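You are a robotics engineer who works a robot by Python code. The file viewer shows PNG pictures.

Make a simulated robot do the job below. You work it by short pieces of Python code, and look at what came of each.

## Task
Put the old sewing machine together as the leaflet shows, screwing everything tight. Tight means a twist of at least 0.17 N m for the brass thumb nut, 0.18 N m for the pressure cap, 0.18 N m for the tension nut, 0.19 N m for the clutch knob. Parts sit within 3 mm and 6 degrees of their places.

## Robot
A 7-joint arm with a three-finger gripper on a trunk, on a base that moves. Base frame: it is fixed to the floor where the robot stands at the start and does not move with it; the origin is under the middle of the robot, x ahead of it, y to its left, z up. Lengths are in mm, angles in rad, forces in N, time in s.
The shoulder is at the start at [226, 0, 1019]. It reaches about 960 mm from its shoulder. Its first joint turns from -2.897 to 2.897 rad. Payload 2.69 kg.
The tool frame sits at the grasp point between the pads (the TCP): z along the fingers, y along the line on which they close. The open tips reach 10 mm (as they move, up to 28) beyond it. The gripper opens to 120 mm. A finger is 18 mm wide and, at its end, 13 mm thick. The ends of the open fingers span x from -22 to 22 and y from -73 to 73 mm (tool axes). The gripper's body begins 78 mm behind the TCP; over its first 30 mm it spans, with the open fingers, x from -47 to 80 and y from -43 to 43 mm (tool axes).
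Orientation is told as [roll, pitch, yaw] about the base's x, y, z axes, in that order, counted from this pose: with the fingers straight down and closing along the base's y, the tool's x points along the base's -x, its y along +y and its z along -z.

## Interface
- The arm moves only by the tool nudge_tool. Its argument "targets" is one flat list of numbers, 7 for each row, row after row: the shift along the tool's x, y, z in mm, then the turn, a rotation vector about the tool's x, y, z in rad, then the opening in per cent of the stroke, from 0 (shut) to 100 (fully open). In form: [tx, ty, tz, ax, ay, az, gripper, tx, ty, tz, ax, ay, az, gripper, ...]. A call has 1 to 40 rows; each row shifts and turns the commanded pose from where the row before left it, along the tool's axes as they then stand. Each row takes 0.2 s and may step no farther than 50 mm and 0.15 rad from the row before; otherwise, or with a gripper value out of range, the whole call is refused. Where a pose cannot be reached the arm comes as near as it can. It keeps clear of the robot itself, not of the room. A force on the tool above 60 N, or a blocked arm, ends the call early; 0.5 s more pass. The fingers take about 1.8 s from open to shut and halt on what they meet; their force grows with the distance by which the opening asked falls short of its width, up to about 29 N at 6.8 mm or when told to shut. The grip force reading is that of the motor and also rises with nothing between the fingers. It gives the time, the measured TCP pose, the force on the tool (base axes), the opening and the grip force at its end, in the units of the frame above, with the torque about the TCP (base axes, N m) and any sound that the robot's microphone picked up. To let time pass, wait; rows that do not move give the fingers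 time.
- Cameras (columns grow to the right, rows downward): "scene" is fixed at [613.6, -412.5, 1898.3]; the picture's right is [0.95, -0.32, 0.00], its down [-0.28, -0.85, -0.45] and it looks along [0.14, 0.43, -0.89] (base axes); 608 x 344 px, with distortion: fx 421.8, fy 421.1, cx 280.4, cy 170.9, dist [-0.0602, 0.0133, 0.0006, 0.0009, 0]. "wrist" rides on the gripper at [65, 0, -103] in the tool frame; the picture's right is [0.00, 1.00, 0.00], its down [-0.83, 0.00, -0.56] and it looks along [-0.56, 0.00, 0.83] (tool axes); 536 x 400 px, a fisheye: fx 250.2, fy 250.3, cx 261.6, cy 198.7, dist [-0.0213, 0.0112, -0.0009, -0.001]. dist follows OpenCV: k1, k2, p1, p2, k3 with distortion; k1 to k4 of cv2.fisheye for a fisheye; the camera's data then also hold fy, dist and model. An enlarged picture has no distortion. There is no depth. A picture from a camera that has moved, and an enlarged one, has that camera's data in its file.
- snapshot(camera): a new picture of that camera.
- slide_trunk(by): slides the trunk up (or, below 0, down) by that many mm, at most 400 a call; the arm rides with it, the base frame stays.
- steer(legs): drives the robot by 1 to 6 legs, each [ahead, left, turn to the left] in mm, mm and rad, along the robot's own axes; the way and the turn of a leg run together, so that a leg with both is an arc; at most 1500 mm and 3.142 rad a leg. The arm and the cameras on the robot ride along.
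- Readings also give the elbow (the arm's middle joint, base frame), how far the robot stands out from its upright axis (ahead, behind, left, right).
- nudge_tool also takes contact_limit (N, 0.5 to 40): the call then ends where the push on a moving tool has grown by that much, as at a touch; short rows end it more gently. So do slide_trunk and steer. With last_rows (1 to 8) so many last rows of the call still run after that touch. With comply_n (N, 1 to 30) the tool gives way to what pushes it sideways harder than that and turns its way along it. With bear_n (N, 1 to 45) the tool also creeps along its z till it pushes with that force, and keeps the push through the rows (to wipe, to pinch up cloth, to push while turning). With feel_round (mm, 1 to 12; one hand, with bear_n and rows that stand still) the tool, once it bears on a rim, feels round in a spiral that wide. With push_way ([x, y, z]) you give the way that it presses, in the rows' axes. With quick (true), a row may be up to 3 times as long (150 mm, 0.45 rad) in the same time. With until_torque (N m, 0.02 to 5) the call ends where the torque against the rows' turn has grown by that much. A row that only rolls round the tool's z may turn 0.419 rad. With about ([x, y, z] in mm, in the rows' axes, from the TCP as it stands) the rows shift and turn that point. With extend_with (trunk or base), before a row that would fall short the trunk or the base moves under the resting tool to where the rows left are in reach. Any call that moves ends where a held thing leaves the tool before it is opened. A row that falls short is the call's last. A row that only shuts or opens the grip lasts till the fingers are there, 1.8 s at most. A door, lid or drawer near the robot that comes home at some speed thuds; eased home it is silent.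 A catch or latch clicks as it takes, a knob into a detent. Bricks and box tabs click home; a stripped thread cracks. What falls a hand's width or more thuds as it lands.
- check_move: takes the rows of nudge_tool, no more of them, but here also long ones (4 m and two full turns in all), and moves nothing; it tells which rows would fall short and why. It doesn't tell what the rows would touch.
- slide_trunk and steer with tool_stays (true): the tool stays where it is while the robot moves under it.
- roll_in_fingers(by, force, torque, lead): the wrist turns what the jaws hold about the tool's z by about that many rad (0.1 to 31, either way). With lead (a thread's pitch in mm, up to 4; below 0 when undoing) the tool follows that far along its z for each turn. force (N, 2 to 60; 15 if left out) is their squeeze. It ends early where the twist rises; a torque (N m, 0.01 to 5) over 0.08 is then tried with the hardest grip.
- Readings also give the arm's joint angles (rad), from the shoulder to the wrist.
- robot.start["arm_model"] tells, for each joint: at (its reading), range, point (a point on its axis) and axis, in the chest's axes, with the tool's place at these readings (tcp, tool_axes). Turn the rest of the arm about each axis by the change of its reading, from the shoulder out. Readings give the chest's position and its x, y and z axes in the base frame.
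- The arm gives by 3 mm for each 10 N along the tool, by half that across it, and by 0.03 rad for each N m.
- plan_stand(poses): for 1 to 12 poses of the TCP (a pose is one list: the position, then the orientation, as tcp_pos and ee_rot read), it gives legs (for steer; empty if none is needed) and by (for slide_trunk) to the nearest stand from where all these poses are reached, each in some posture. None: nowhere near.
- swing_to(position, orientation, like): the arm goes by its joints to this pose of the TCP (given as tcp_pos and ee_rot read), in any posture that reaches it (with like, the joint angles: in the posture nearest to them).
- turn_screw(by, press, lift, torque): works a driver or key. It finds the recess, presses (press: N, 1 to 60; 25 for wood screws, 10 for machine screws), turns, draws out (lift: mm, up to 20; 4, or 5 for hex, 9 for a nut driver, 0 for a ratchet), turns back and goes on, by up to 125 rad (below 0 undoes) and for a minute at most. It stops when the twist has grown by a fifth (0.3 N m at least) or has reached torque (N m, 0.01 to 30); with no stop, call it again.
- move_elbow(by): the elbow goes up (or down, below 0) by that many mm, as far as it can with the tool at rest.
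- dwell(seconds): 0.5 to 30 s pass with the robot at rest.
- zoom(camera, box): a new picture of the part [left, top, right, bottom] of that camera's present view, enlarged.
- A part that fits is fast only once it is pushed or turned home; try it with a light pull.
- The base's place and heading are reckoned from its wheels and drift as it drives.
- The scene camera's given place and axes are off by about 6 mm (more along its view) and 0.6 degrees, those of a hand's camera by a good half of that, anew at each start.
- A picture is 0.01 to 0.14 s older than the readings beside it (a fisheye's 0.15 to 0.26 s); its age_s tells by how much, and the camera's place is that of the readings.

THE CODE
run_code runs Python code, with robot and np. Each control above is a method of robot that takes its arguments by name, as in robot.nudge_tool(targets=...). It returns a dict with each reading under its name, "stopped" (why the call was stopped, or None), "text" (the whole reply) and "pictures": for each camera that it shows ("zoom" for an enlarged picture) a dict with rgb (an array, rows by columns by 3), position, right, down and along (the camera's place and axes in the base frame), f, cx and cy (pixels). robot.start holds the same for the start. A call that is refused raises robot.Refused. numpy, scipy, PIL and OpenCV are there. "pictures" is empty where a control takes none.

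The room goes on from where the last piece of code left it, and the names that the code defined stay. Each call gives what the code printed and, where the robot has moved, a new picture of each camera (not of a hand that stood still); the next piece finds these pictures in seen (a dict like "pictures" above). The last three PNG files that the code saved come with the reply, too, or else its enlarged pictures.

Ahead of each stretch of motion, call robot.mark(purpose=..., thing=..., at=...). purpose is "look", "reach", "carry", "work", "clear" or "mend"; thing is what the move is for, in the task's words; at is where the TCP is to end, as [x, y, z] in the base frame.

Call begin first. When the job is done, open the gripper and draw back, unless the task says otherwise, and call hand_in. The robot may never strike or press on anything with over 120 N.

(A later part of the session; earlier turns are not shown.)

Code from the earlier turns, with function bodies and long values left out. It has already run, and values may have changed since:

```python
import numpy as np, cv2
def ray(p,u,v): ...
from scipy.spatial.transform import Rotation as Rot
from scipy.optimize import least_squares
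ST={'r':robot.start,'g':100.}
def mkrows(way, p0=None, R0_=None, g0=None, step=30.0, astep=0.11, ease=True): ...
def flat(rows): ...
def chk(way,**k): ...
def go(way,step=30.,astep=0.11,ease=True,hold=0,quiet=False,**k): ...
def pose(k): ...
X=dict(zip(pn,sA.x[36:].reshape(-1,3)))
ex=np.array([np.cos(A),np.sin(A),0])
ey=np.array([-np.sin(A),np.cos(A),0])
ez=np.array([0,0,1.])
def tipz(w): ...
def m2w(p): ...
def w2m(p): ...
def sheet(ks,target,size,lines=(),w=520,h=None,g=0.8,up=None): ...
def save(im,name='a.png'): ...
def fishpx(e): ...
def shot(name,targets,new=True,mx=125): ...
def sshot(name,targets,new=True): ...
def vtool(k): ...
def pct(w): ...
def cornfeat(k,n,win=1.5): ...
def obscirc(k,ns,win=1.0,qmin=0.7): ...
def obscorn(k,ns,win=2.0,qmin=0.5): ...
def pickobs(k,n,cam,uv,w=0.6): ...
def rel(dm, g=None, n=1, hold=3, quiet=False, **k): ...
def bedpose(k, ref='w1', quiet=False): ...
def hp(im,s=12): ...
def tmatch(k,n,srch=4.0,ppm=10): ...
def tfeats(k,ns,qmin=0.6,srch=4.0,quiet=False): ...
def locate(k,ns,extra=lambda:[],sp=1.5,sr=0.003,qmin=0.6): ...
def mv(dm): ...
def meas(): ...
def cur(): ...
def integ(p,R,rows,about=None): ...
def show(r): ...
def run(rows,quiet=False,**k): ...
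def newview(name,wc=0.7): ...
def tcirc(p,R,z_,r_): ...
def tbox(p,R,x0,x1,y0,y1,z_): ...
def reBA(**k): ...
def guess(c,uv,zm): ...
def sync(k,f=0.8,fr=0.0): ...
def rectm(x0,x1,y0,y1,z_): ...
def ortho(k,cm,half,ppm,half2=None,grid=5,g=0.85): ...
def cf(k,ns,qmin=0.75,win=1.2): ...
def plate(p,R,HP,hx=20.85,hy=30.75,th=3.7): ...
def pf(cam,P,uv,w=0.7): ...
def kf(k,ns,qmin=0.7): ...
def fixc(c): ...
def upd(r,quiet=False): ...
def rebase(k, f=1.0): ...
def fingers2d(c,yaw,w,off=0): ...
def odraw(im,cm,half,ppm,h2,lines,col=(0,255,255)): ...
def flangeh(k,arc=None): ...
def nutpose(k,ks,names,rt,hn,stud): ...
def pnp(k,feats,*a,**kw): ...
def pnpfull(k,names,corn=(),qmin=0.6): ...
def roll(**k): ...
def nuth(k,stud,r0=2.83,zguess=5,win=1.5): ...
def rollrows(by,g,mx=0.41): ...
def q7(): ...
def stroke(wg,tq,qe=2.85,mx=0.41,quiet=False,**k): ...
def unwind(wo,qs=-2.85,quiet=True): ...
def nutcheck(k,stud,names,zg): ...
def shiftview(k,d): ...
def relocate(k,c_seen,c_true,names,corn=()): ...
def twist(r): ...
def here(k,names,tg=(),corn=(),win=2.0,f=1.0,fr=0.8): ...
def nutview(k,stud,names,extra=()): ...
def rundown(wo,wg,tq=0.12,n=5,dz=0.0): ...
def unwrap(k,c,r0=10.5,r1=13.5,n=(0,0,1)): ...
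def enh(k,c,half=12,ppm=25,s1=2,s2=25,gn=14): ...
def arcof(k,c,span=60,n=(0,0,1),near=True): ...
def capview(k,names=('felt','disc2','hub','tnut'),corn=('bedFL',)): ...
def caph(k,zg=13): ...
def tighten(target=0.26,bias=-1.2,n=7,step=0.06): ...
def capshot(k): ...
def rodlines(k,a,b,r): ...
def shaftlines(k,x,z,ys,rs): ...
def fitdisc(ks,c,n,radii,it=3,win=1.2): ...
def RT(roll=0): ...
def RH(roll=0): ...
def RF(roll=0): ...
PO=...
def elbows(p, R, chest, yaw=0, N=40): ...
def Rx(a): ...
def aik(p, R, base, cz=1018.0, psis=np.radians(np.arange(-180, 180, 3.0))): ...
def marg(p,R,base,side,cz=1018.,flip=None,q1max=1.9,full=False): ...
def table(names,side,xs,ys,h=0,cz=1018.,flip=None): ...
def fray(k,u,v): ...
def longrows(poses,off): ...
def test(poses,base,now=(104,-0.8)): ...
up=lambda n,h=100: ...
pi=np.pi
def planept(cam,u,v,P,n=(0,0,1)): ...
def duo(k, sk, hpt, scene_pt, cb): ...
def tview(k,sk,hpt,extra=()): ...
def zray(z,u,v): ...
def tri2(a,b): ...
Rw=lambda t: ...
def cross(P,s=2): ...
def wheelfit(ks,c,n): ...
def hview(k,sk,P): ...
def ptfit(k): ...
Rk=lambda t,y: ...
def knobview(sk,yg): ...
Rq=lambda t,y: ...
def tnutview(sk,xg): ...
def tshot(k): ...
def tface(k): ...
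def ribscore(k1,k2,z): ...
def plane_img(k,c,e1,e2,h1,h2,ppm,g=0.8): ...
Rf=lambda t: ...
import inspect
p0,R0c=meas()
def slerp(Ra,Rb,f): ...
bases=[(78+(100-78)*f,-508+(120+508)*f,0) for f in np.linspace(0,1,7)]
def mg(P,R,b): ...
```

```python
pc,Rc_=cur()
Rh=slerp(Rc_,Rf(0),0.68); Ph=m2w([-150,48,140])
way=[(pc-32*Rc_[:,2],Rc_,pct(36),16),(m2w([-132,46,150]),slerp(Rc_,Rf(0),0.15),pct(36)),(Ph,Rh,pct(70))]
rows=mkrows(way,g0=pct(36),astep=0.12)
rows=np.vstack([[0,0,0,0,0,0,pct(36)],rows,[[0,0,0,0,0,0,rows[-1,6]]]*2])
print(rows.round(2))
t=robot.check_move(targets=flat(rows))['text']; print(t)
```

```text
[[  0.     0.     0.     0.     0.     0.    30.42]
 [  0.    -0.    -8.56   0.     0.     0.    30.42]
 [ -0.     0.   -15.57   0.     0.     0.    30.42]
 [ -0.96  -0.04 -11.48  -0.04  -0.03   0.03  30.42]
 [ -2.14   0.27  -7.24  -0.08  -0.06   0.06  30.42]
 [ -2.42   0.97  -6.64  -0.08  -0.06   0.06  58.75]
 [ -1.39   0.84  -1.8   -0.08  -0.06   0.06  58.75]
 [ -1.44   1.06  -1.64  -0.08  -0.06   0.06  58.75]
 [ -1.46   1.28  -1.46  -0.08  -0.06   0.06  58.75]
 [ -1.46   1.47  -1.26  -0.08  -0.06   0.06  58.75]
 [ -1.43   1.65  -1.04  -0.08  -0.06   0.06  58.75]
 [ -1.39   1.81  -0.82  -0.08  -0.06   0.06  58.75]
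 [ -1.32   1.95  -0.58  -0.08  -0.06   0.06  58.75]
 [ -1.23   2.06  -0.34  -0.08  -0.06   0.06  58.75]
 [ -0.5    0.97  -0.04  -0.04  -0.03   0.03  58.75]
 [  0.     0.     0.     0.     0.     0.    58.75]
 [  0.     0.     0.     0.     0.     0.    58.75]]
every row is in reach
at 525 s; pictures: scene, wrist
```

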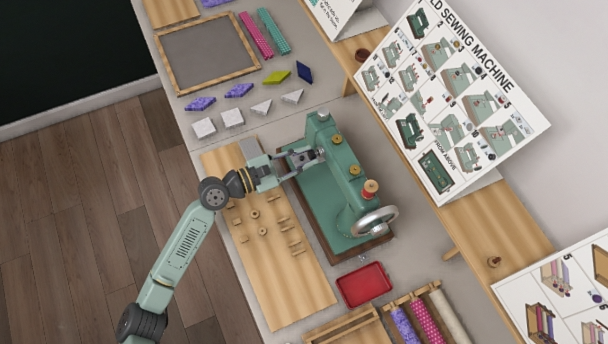

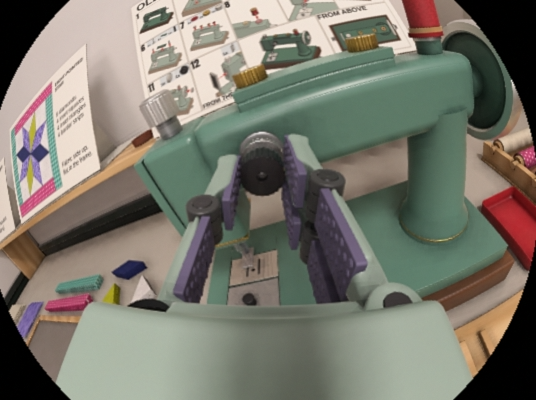

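```python
robot.mark(purpose='clear',thing='tension nut',at=[float(v) for v in Ph])
r=run(rows)
```

```text
t 529.4 cmd m [-150.   48.  140.] read-cmd [ 3.5 -1.1  0.5] [-9. -2.  1.] F [-0.2, -0.5, 0.6] T [0.03, -0.02, 0.02] w 70.8 gf 0.0 stop None
  q [-1.354, 1.59, 1.047, 0.73, 1.513, 1.634, 1.761] elbow [404.1, -147.8, 1049.6] chest z 1025.1
  | mean force: [-0.35, 0.0, -0.24]
at 529 s; pictures: scene, wrist
```

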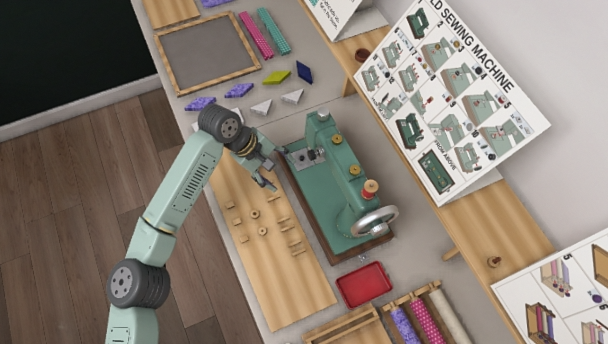

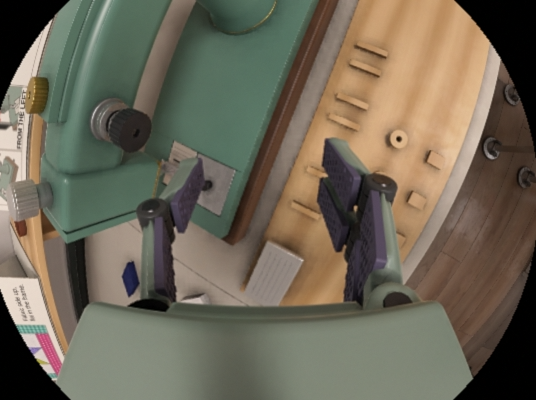

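```python
shot('f0',[(X['tnutF'],70),(X['fplate'],130),(X['hold2'],40),(X['bedFL'],50),(X['cap'],50),(X['nut1'],40)])
robot.mark(purpose='reach',thing='face plate',at=[float(v) for v in Ph])
r=robot.steer(legs=[[22,600,0]],tool_stays=True)
upd(r,True); show(r)
```

```text
t 541.9 cmd m [-150.   48.  140.] read-cmd [ -6.  -13.7   1.9] [-8. -3.  8.] F [-0.2, 0.0, 0.5] T [0.04, 0.01, 0.0] w 70.8 gf 0.0 stop None
  q [-1.1, 1.613, 1.159, 2.311, 1.663, 1.504, -0.054] elbow [499.0, 399.3, 1056.1] chest z 1026.0
at 542 s; pictures: scene, wrist, 1686_zoom.png, 1687_zoom.png, 1688_zoom.png
```

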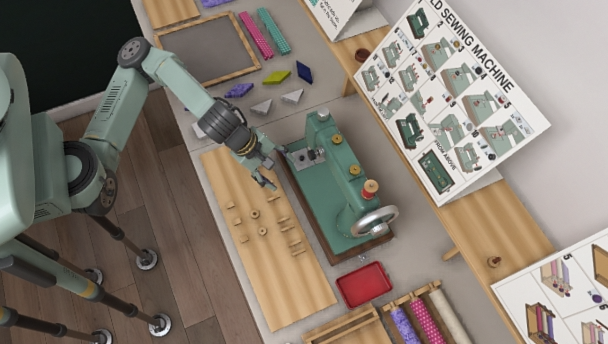

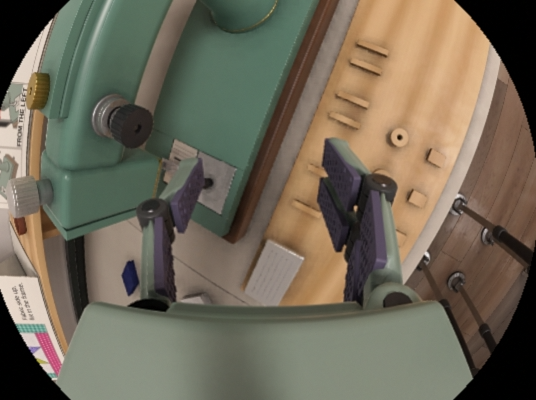

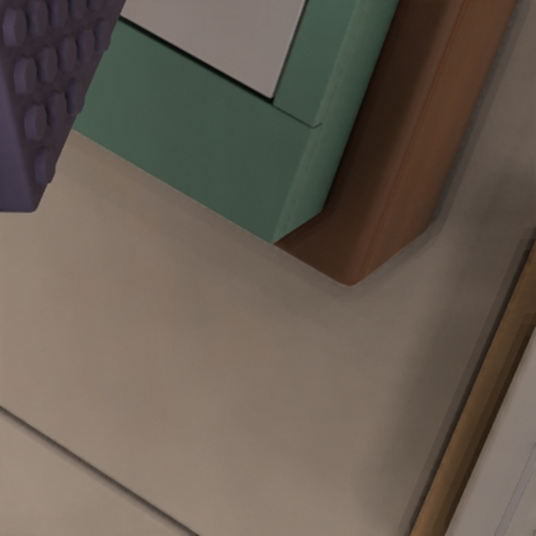

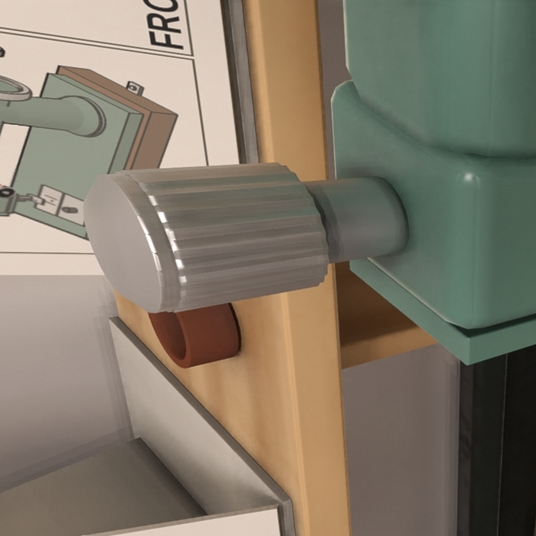

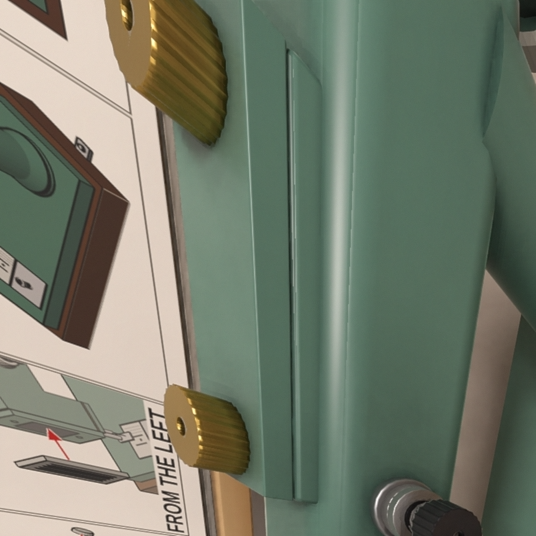

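```python
print(r['text'])
ST['cmd']=meas()
shot('f1',[(X['tnutF'],70),(X['fplate'],130),(X['hold2'],40),(X['bedFL'],50),(X['cap'],50),(X['nut1'],40),(m2w([-28.4,144,179]),40),(m2w([-28.4,144,78]),40)])
```

```text
time_s: 541.9
tcp_pos: [750.8, 40.5, 960.2]
ee_rot: [-0.403, 0.354, 1.909]
force: [-0.2, 0.0, 0.5]
torque: [0.04, 0.01, 0.0]
gripper_width: 70.8
grasp_force: 0.0
joint angles: [-1.1, 1.613, 1.159, 2.311, 1.663, 1.504, -0.054]
elbow: [499.0, 399.3, 1056.1]
trunk travel left (down, up): [-603.0, 10.0]
robot x, y, heading: [86.4, 93.4, 0.002]
stands out: [720.0, 306.0, 372.0, 306.0]
chest position: [211.5, 92.3, 1026.0]
chest axes: [[1.0, 0.0042, 0.0], [-0.0042, 1.0, -0.0001], [0.0, 0.0001, 1.0]]
at 542 s; pictures: 1697_zoom.png, 1698_zoom.png, 1699_zoom.png
```

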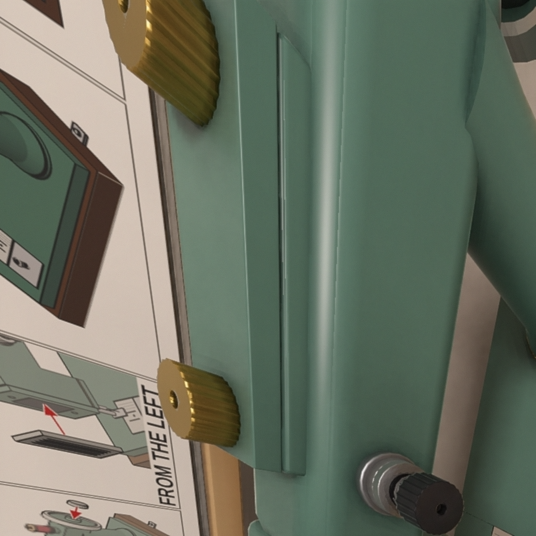

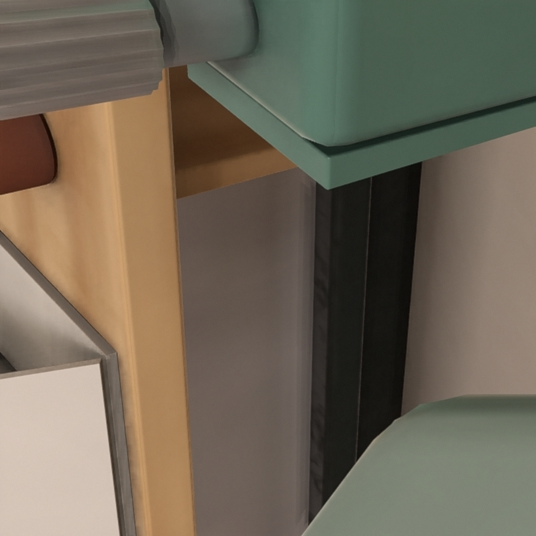

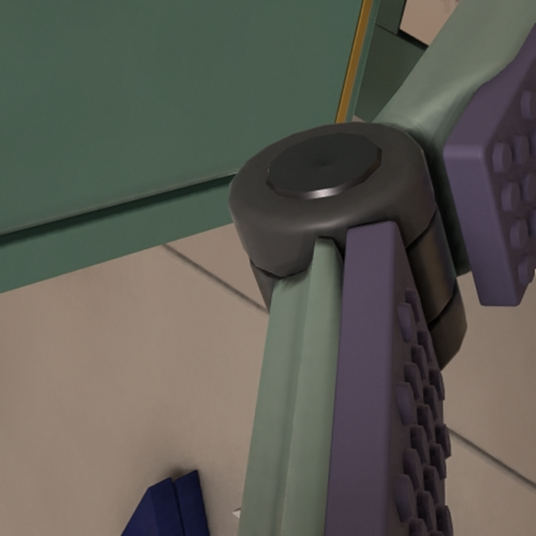

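```python
shiftview('f1',pose('f0')[0]-pose('f1')[0])
FT=m2w([-28.4,144,179.3]); FB=m2w([27.0,144.2,180])
def cr3(P,s=2): return cross(P,s)+[[P-s*ez,P+s*ez]]
LM=[('tnutF',X['tnutF'],40),('hold2',X['hold2'],40),('bedFL',X['bedFL'],40),('FT',FT,40),('nut1',X['nut1'],40),('recFL',X['recFL'],40)]
ims=[];CS={}
for n,P,s in LM:
    im,cs=sheet(['f1'],P,s,cr3(P),w=400); CS[n]=cs[0]; ims.append(im)
save(np.vstack([np.hstack(ims[:3]),np.hstack(ims[3:])]),'a.png')
```

```text
at 542 s; pictures: a.png
```

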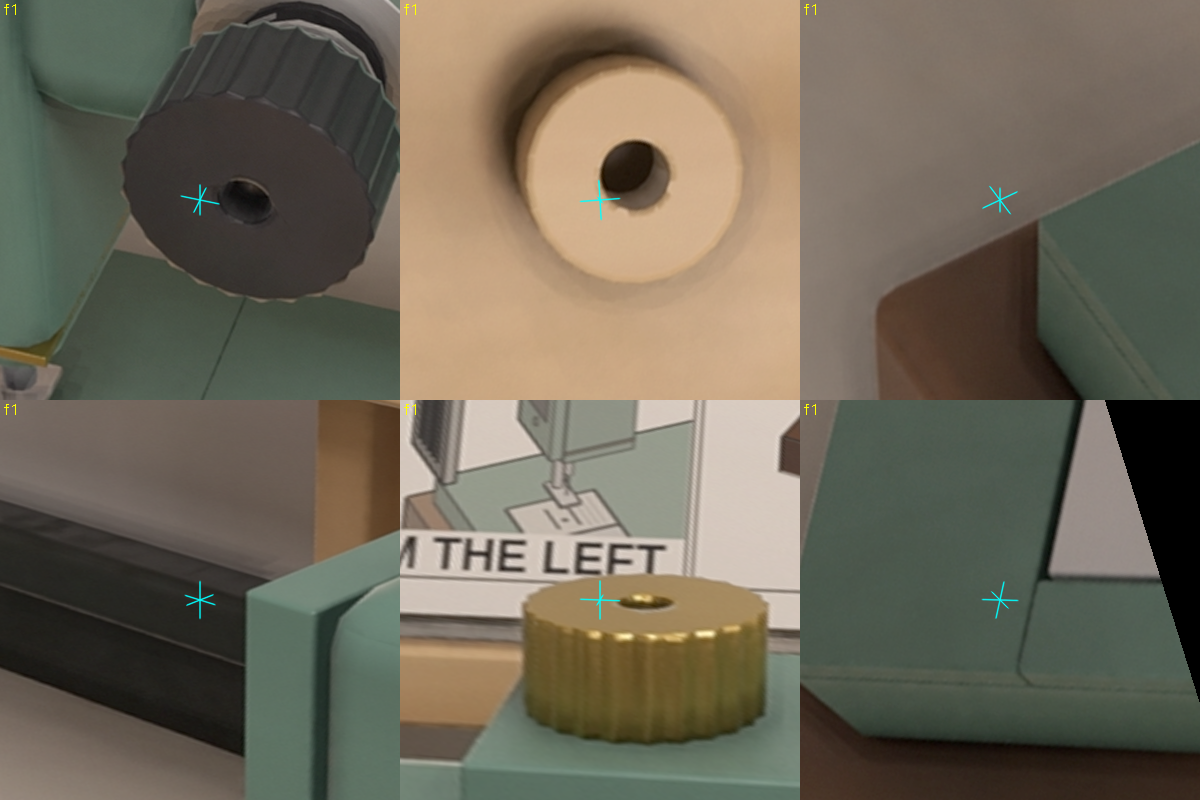

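```python
obs={'tnutF':(244,200),'hold2':(235.5,175),'bedFL':(239,220),'FT':(247,195),'nut1':(246,201),'recFL':(248,178)}
PT=dict((n,P) for n,P,s in LM)
fe=[pf(CS[n],PT[n],uv,0.7 if n!='tnutF' else 0.4) for n,uv in obs.items()]
s=pnp('f1',fe,30,0.02)
p,R=vtool('f1'); print(w2m(p),w2m(meas()[0]),(Rot.from_matrix(R@meas()[1].T).as_rotvec()*1e3).round(1))
def platel(c,R=None):
    a,b,n=(ex,ey,ez) if R is None else R
    L=[]
    for dz in (0,-10):
        L.append([c+sx*27.6*a+sy*51*b+dz*n for sx,sy in ((1,1),(1,-1),(-1,-1),(-1,1),(1,1))])
    for i in range(-2,3): L.append([c+8*i*a-40*b,c+8*i*a+40*b])
    return L
im,cs=sheet(['f1'],X['fplate'],130,platel(X['fplate']),w=900)
save(im,'b.png')
```

```text
pnp f1 [-10.38  12.43   8.27  -0.51   2.98  -1.14] res [-0.3 -0.8 -0.4  0.1  0.1 -0.  -0.9 -0.5 -0.1  4.3 -0.7  4.4 -1.1 -0.1 -1.8  0.   3.3 -0.2]
[-150.8    51.5   140.42] [-156.     34.31  141.9 ] [-1.4  2.3  1.8]
at 542 s; pictures: b.png
```

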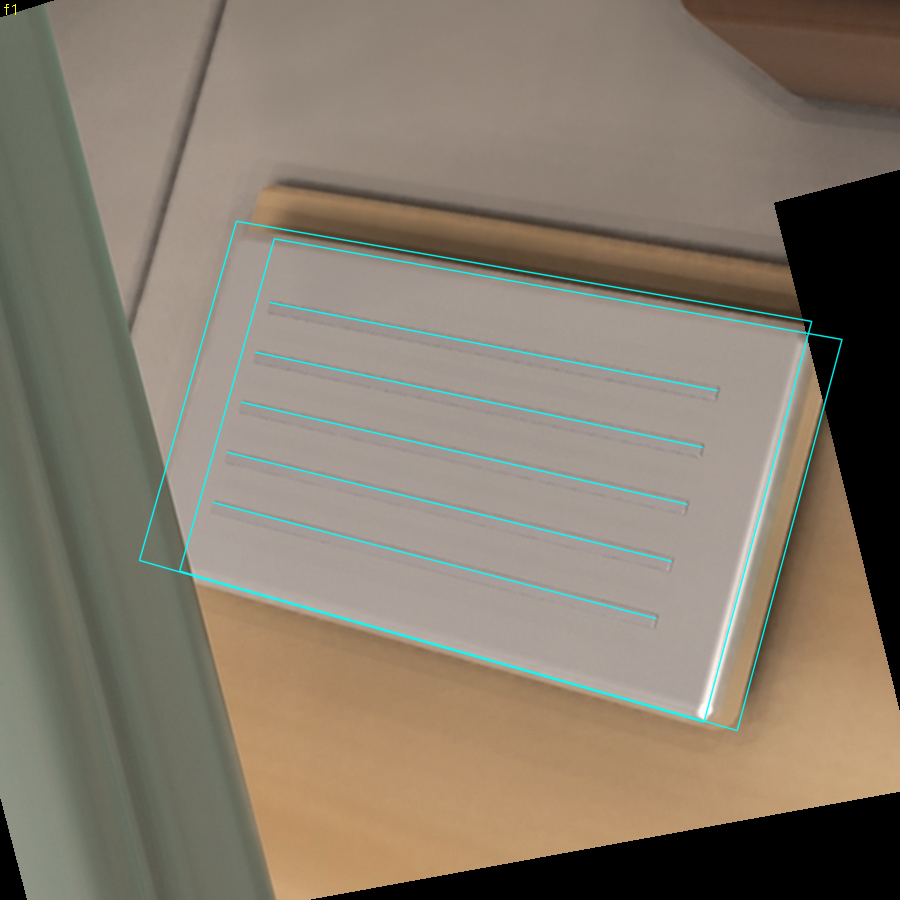

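```python
rebase('f1'); ST['cmd']=meas(); sync('f1',1,1)
Pp=X['fplate']+21.5*ez
robot.mark(purpose='reach',thing='face plate',at=[float(v) for v in Pp])
way=[(m2w([-158,170,90]),slerp(cur()[1],Rf(0),0.8),pct(72)),(Pp+38*ez,Rf(0),pct(72))]
chk(way)
r=go(way,hold=3)
shot('f2',[(X['fplate'],130),(X['bedFL'],50),(X['recFL'],40),(FT,40),(X['face'],120)])
```

```text
rebase [ 3.57 17.6  -1.49] 0.0017977264030477004
sync [ 0.   -0.   -1.49] [-1.4  2.3  0. ]
every row is in reach
t 544.3 cmd m [-159.3  215.    23.5] read-cmd [ 2.5  0.8 -0.8] [ 3.  1. -2.] F [0.5, -0.5, -0.2] T [0.01, 0.03, 0.0] w 72.1 gf 0.0 stop None
  q [-1.281, 1.59, 1.429, 2.051, 1.489, 1.686, 0.703] elbow [447.5, 424.8, 1032.2] chest z 1020.1
  | mean force: [-0.35, -0.2, -0.4]
at 544 s; pictures: scene, wrist, 1711_zoom.png, 1712_zoom.png, 1713_zoom.png
```

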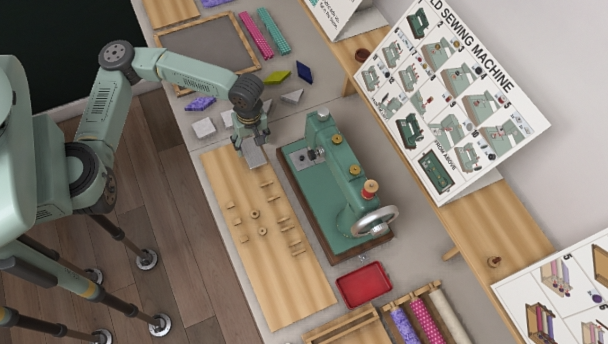

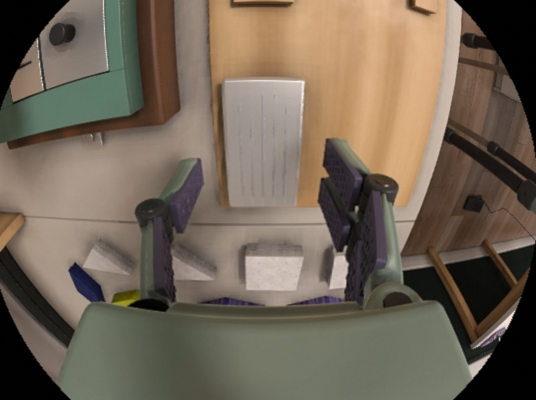

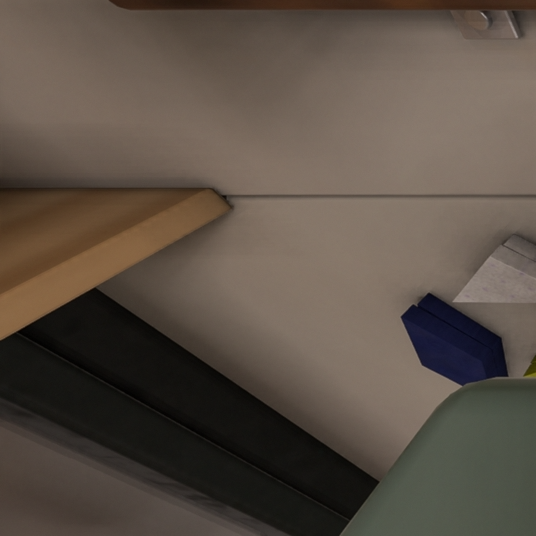

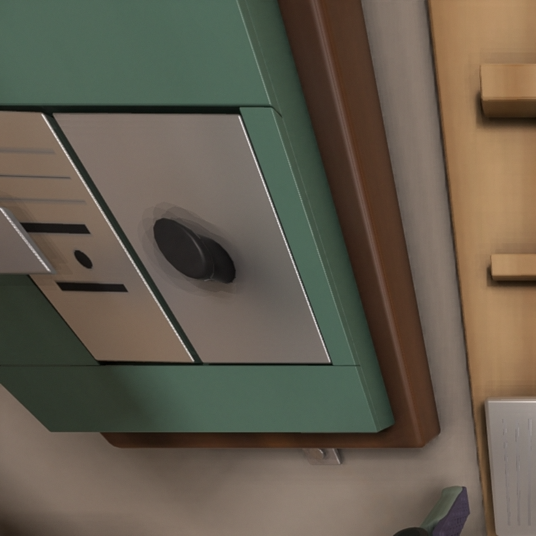

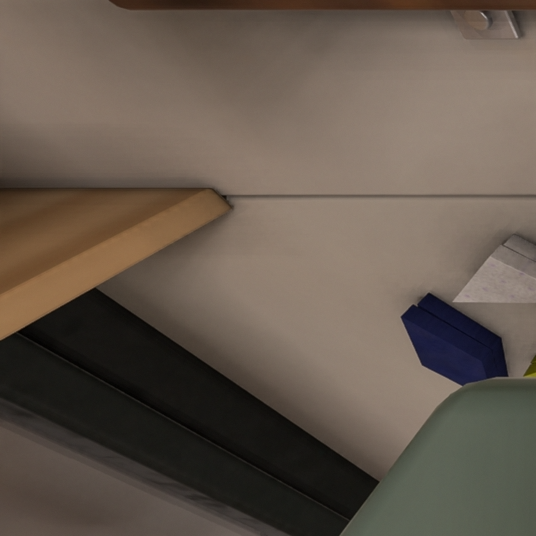

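```python
shot('f2',[(X['recFR'],40)],new=False)
im,cs=sheet(['f2'],X['fplate'],125,platel(X['fplate']),w=900,up=-ey); CP=cs[0]
ims=[];CS={}
for n in ('bedFL','recFL','recFR'):
    i2,c2=sheet(['f2'],X[n],30,cr3(X[n]),w=300); CS[n]=c2[0]; ims.append(i2)
save(np.hstack([im,np.vstack(ims)]),'a.png')
print(w2m(vtool('f2')[0]),w2m(meas()[0]))
```

```text
[-158.55  215.25   23.27] [-156.79  215.85   22.73]
at 544 s; pictures: a.png
```

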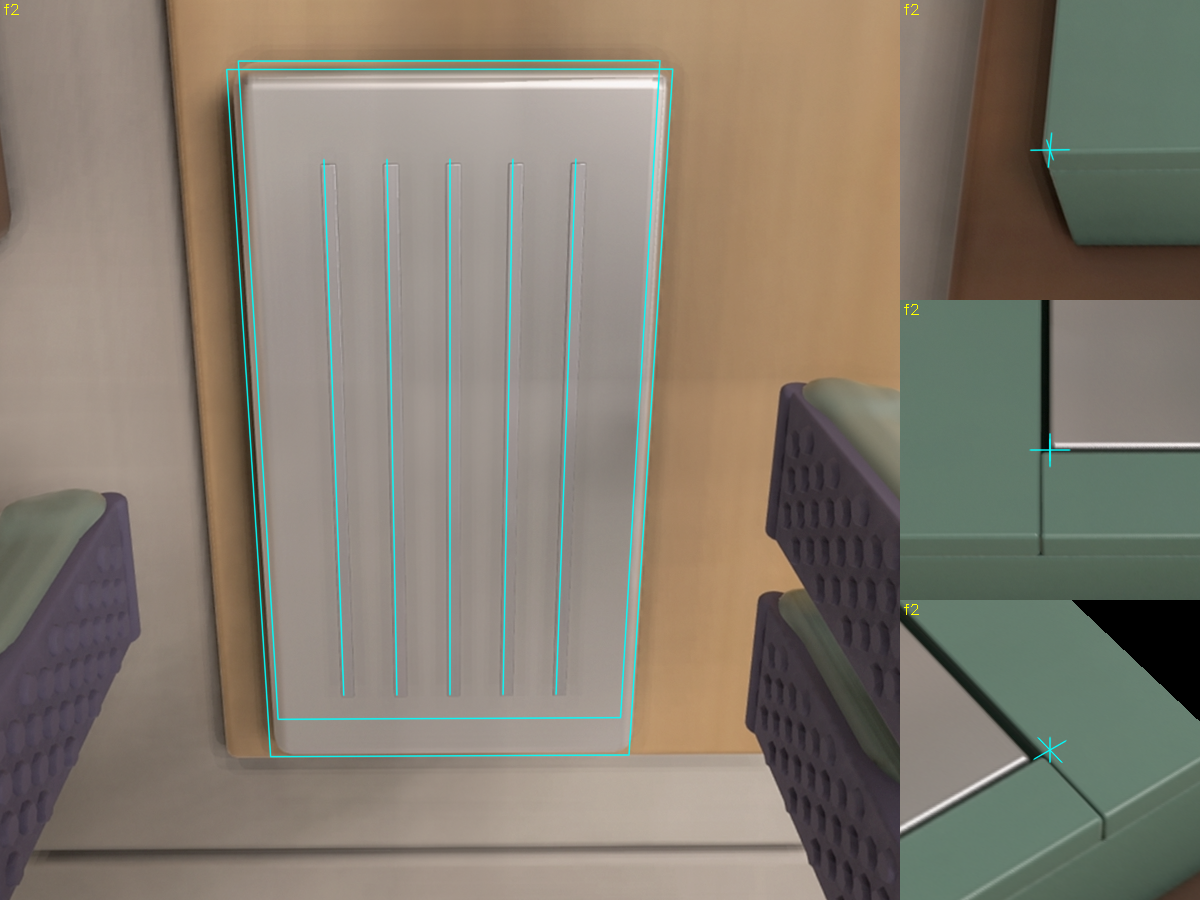

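```python
p,R=vtool('f2')
for uv,yy in (((126,496),-1),((140,634),-1),((781,386),1),((767,533),1),((759,596),1),((745,724),1)):
    Pq=planept(CP,*uv,p+R@[0,0.7+yy*36.05,0],R[:,1]); print(uv,((Pq-p)@R).round(1))
for uv,xx in (((126,496),9),((140,634),-9),((781,386),22),((767,533),4),((759,596),-4),((745,724),-22)):
    Pq=planept(CP,*uv,p+R@[xx,0,0],R[:,0]); print(uv,((Pq-p)@R).round(1))
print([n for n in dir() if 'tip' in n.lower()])
# rib ends
top=[(329,163),(391,163),(453.5,163),(516,163),(578,163)]; bot=[(348,696),(401,696),(454,696),(507,696),(560,696)]
for uv in top+bot: print(w2m(planept(CP,*uv,X['fplate'])).round(2))
```

```text
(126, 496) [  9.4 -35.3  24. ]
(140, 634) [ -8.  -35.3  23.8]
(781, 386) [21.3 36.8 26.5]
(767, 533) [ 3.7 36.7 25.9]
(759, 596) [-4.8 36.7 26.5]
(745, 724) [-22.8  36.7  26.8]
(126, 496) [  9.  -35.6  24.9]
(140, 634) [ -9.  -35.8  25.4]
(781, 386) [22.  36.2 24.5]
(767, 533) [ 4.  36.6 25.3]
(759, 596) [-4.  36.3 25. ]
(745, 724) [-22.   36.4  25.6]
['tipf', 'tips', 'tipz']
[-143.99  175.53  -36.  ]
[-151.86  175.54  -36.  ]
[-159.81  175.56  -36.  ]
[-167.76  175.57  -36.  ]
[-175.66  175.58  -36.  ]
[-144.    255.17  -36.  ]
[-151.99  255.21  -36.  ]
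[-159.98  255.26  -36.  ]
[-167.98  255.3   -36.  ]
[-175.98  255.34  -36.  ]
at 544 s; pictures: none, as the robot has not moved
```

```python
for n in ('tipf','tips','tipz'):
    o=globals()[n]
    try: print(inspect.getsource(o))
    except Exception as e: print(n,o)
try: print([ (w,tipz(w)) for w in (0,20,30,40,55,60,72,90,120)])
except Exception as e: print(e)
```

```text
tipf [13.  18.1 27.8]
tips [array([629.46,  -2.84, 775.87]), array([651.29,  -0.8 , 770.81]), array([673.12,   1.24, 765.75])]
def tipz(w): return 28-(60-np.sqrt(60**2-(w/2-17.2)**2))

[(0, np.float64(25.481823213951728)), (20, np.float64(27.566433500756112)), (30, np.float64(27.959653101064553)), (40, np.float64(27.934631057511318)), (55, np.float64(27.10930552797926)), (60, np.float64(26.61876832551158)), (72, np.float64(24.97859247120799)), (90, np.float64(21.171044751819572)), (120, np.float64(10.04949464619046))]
at 544 s; pictures: none, as the robot has not moved
```

```python
X['fplate']=m2w([-159.9,215.4,-36.0])
sync('f2',1,1)
Pp=X['fplate']-Rf(0)@[-0.3,0.7,20.5]
r=go([(Pp,Rf(0),pct(64),16)],hold=3)
shot('f3',[(X['fplate'],130),(X['bedFL'],50),(X['recFL'],40)])
im,cs=sheet(['f3'],X['fplate'],135,platel(X['fplate']),w=900,up=-ey); CP=cs[0]
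ims=[];CS={}
for n in ('bedFL','recFL','recFR'):
    i2,c2=sheet(['f3'],X[n],30,cr3(X[n]),w=300); CS[n]=c2[0]; ims.append(i2)
save(np.hstack([im,np.vstack(ims)]),'b.png')
print(w2m(vtool('f3')[0]),w2m(meas()[0]))
```

```text
sync [ 0.75  0.25 -0.23] [ 0.8  0.2 -0.6]
t 545.6 cmd m [-159.2  215.1  -15.5] read-cmd [ 1.2 -0.8  0. ] [ 2.  1. -3.] F [0.4, -0.5, 0.8] T [-0.02, 0.02, -0.05] w 64.1 gf 0.0 stop None
  q [-1.285, 1.548, 1.508, 2.065, 1.564, 1.637, 0.7] elbow [444.1, 430.8, 1015.1] chest z 1020.1
  | mean force: [-0.17, -0.05, -0.31]
[-158.85  214.87  -15.5 ] [-158.03  214.32  -15.5 ]
at 546 s; pictures: scene, wrist, b.png
```

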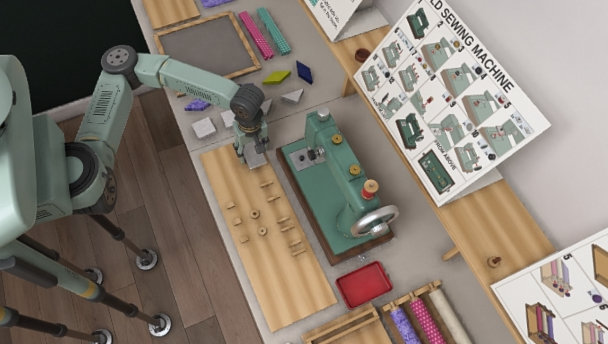

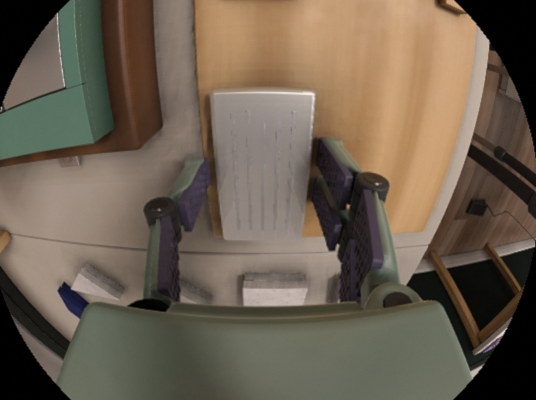

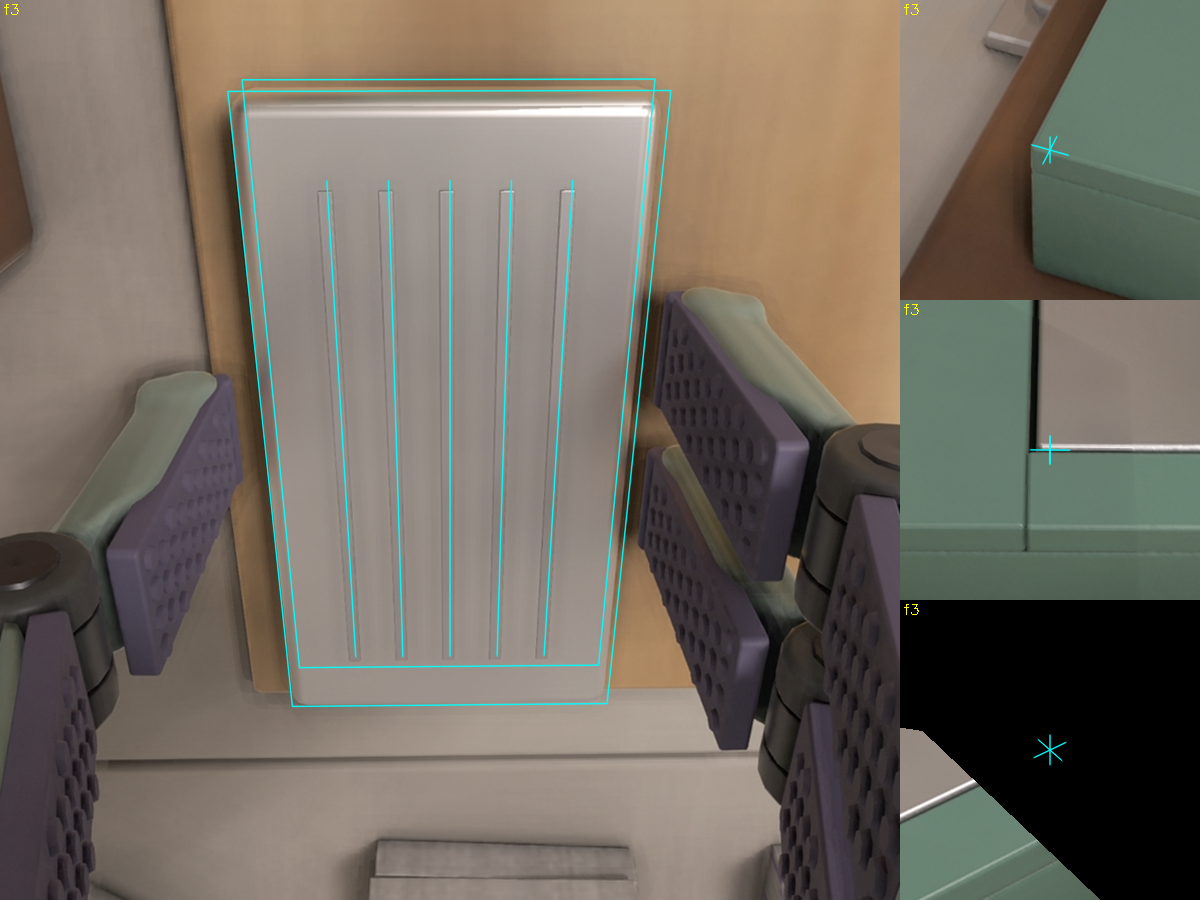

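```python
def ribfit(cam,top,bot,k,c0,R0p,sr=0.01):
    # plate frame: x along length (towards 'top' ends), y across (to the picture's right), z into the plate
    M=[np.array([40,8*(i-2),0.]) for i in range(5)]+[np.array([-40,8*(i-2),0.]) for i in range(5)]
    uv=list(top)+list(bot); ok=[i for i in range(10) if uv[i] is not None]
    o=cam['position']; D=[ray(cam,*uv[i]) for i in ok]
    def f(x):
        Rp=Rot.from_rotvec(x[3:]).as_matrix()@R0p; out=[x[3:]/sr*0.1]
        for i,d in zip(ok,D):
            v=c0+x[:3]+Rp@M[i]-o; out.append(v-d*(v@d))
        return np.concatenate(out)
    s=least_squares(f,np.zeros(6)); Rp=Rot.from_rotvec(s.x[3:]).as_matrix()@R0p; c=c0+s.x[:3]
    p,R=vtool(k); print('plate m',w2m(c).round(2),'in tool',((c-p)@R).round(2),'rot in tool',(Rot.from_matrix(R.T@Rp).as_rotvec()*1e3).round(1),'rms %.2f'%np.sqrt(np.mean(s.fun[3:]**2)))
    return c,Rp
c,Rp=ribfit(CP,[(325,190),(386,190),(446.5,190),(507,190),(568,190)],[(354.5,660),(401,659.5),(448,659),(495,659),(542,659)],'f3',X['fplate'],Rf(0),0.003)
p,R=vtool('f3')
for uv,xx in (((231,378),9),((242,480),-9),((667,294),22),((654,393),4),((649,450),-4),((638,545),-22)):
    Pq=planept(CP,*uv,p+R@[xx,0,0],R[:,0]); print(uv,((Pq-p)@R).round(1))
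im,cs=sheet(['f3'],X['fplate'],110,(),w=1000,up=-ey); save(im,'c.png')
```

```text
plate m [-159.6   216.93  -36.9 ] in tool [-2.05  0.75 21.41] rot in tool [-1.6  0.9 -2.3] rms 0.04
(231, 378) [  9.  -31.6  25.8]
(242, 480) [ -9.  -31.9  26.3]
(667, 294) [22.  32.4 25.6]
(654, 393) [ 4.  33.3 30.4]
(649, 450) [-4.  32.5 26.4]
(638, 545) [-22.   32.5  26.3]
at 546 s; pictures: c.png
```

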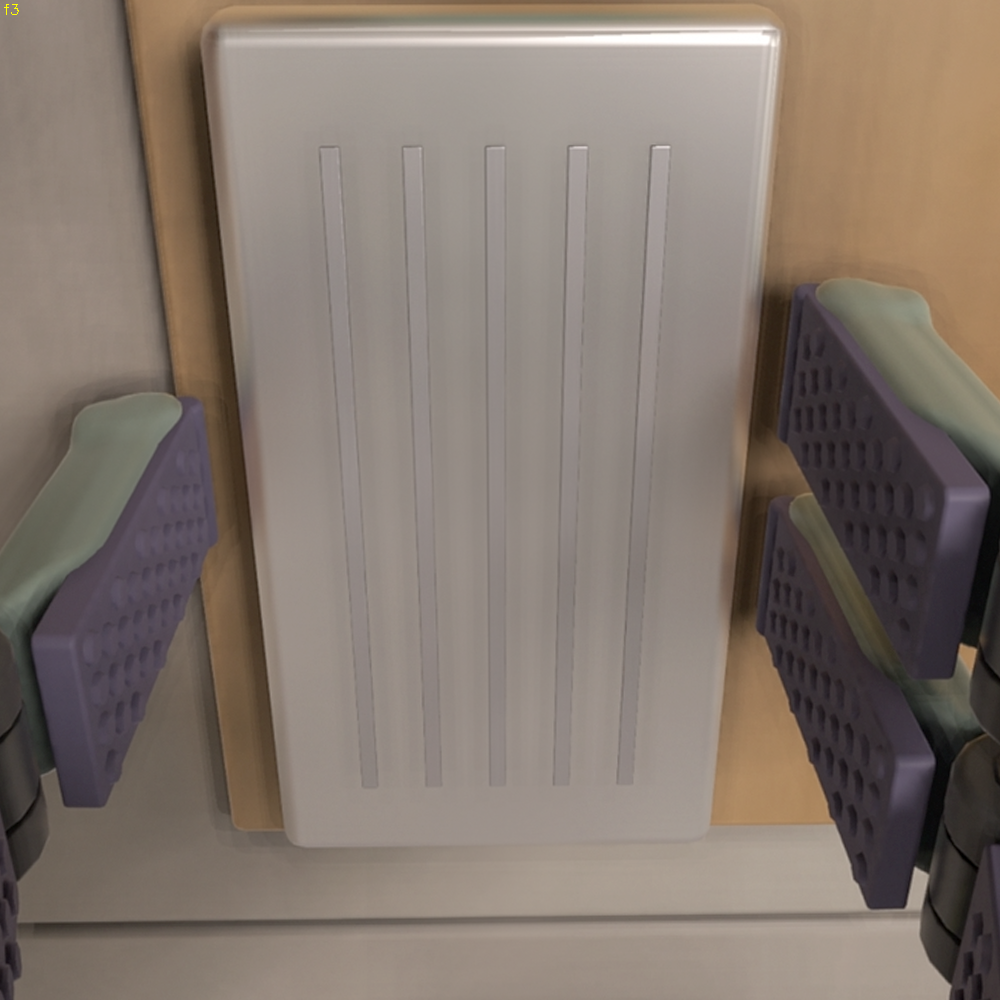

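```python
R=cur()[1]
rows=[[-1.5,0,1.5,0,0,0,pct(60)],[0,0,0,0,0,0,pct(60)],[0,0,0,0,0,0,0],[0,0,0,0,0,0,0],[0,0,0,0,0,0,0]]
r=run(rows)
shot('f4',[(X['fplate'],130)])
im,cs=sheet(['f4'],X['fplate'],110,(),w=1000,up=-ey); CP=cs[0]; save(im,'a.png')
```

```text
t 547.1 cmd m [-159.2  216.6  -17. ] read-cmd [ 1.2 -2.4 -0.7] [ 2. -1. -2.] F [0.0, 0.1, 0.0] T [-0.01, 0.02, 0.02] w 56.1 gf 28.2 stop None
  q [-1.29, 1.545, 1.511, 2.065, 1.566, 1.635, 0.705] elbow [442.9, 428.2, 1015.2] chest z 1020.1
  | mean force: [0.15, -0.03, 0.11]
at 547 s; pictures: scene, wrist, a.png
```

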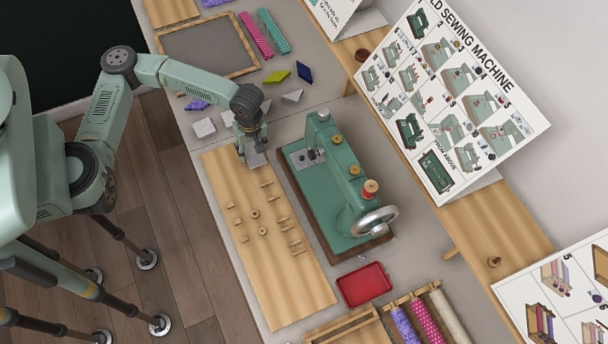

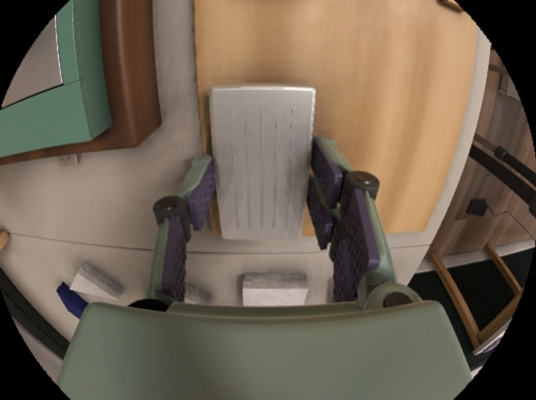

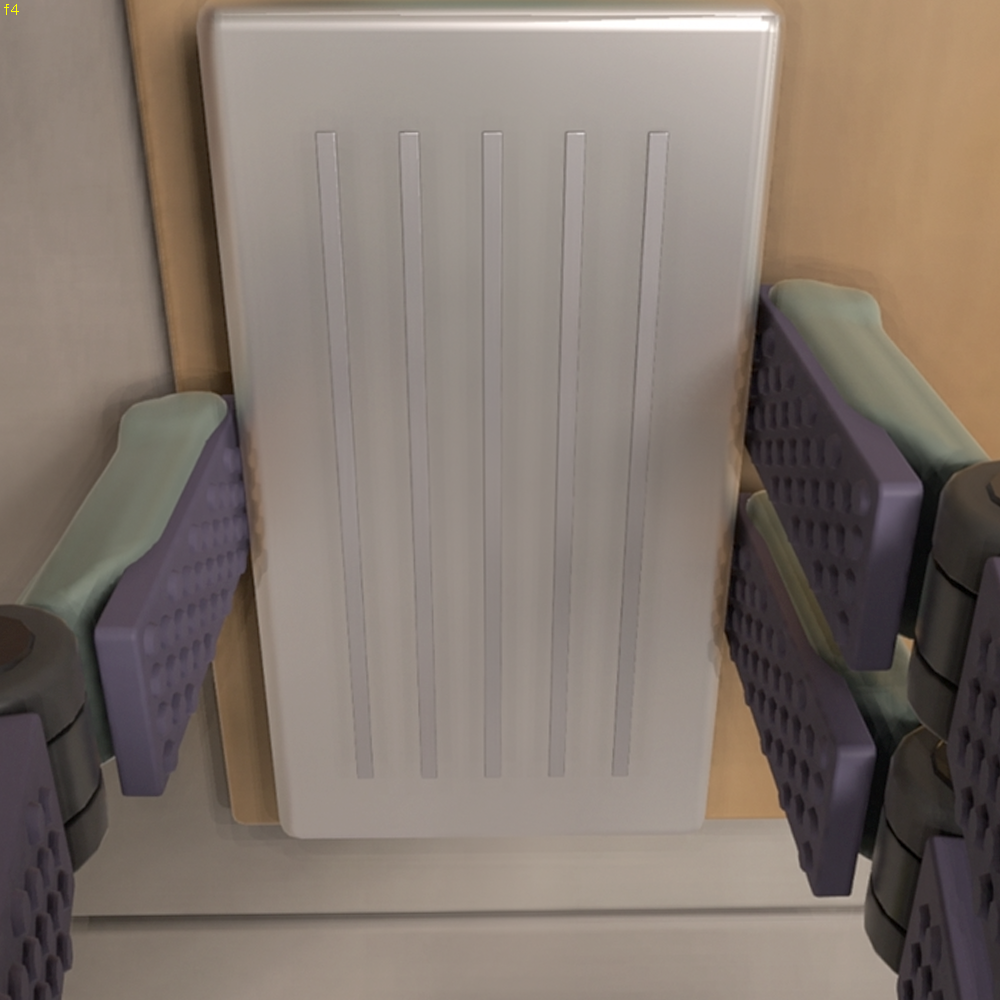

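```python
c,Rp=ribfit(CP,[(325.5,131),(409,131),(492,131),(575.5,131),(659,131)],[(365.5,778),(429.5,777.5),(493,777),(556.5,776.5),(620,776)],'f4',X['fplate'],Rf(0),0.003)
p,R=vtool('f4'); PIN=((c-p)@R,R.T@Rp)
Pf=X['face']+10*ey-Rf(pi/2)@PIN[0]; print('final TCP',w2m(Pf))
way=[(cur()[0]+25*ez,Rf(0),0,16),(m2w([-130,235,70]),Rf(0.45),0),(m2w([-50,245,122]),Rf(1.25),0),(Pf+45*ey,Rf(pi/2),0)]
chk(way)
for P,R_,*_ in way:
    o=mg(P,R_,(101,112,0)); print(round(o[0],2),o[1].round(2),w2m(o[2]).round(),round(o[3]))
```

```text
plate m [-159.16  215.65  -37.02] in tool [ 0.25  0.34 19.82] rot in tool [-0.4  0.2  1.1] rms 0.01
final TCP [ -0.31 173.82 128.35]
every row is in reach
0.46 [-1.27  1.71  1.55  2.08  1.44  1.53  0.67] [-411.  476.  255.] 96
0.54 [-1.39  1.62  1.41  1.85  1.1   1.46  1.  ] [-450.  497.  230.] 87
0.57 [-1.28  1.59  1.62  1.31  0.29  1.43  1.57] [-411.  480.  211.] 93
0.5 [-1.09  1.55  1.77  1.08 -0.09  1.5   1.75] [-357.  444.  191.] 99
at 547 s; pictures: scene, wrist
```

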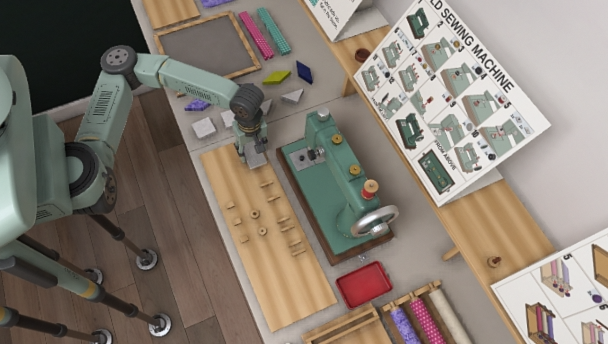

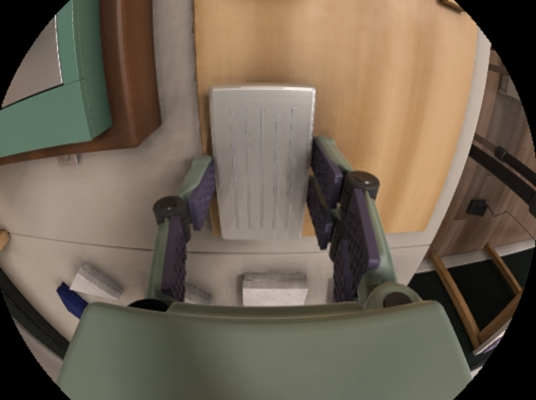

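```python
robot.mark(purpose='carry',thing='face plate',at=[float(v) for v in Pf])
way=[(cur()[0]+25*ez,Rf(0),0,16),(m2w([-130,230,60]),Rf(0.45),0),(m2w([-68,236,105]),Rf(1.15),0)]
r=go(way,hold=3)
H1=m2w([-0.65,144,164.3]); H2=m2w([-0.65,144,92.5])
p,R=meas()
shot('f5',[(H1,70),(H2,70),(X['cap'],50),(X['bedBL'],50),(p+R@PIN[0],130),(X['tnutF'],40)])
sshot('s67',[X['face'],p+R@PIN[0]])
def framel():
    c=X['face']
    return [[c+sx*27.7*ex+sz*51*ez for sx,sz in ((1,1),(1,-1),(-1,-1),(-1,1),(1,1))]]+cr3(c+36*ez)+cr3(c-36*ez)
im,cs=sheet(['f5'],X['face'],150,framel(),w=1000,up=ez); CF=cs[0]; save(im,'b.png')
```

```text
t 550.6 cmd m [-68. 236. 105.] read-cmd [ 0.3  0.3 -0.6] [-0. -6. -1.] F [-0.8, 0.4, -0.4] T [0.02, -0.02, 0.03] w 56.1 gf 28.5 stop None
  q [-1.239, 1.211, 1.107, 1.391, 0.885, 1.651, 1.222] elbow [451.7, 408.0, 911.7] chest z 1020.1
  | mean force: [-0.07, 0.1, -0.86]
at 551 s; pictures: scene, wrist, b.png
```

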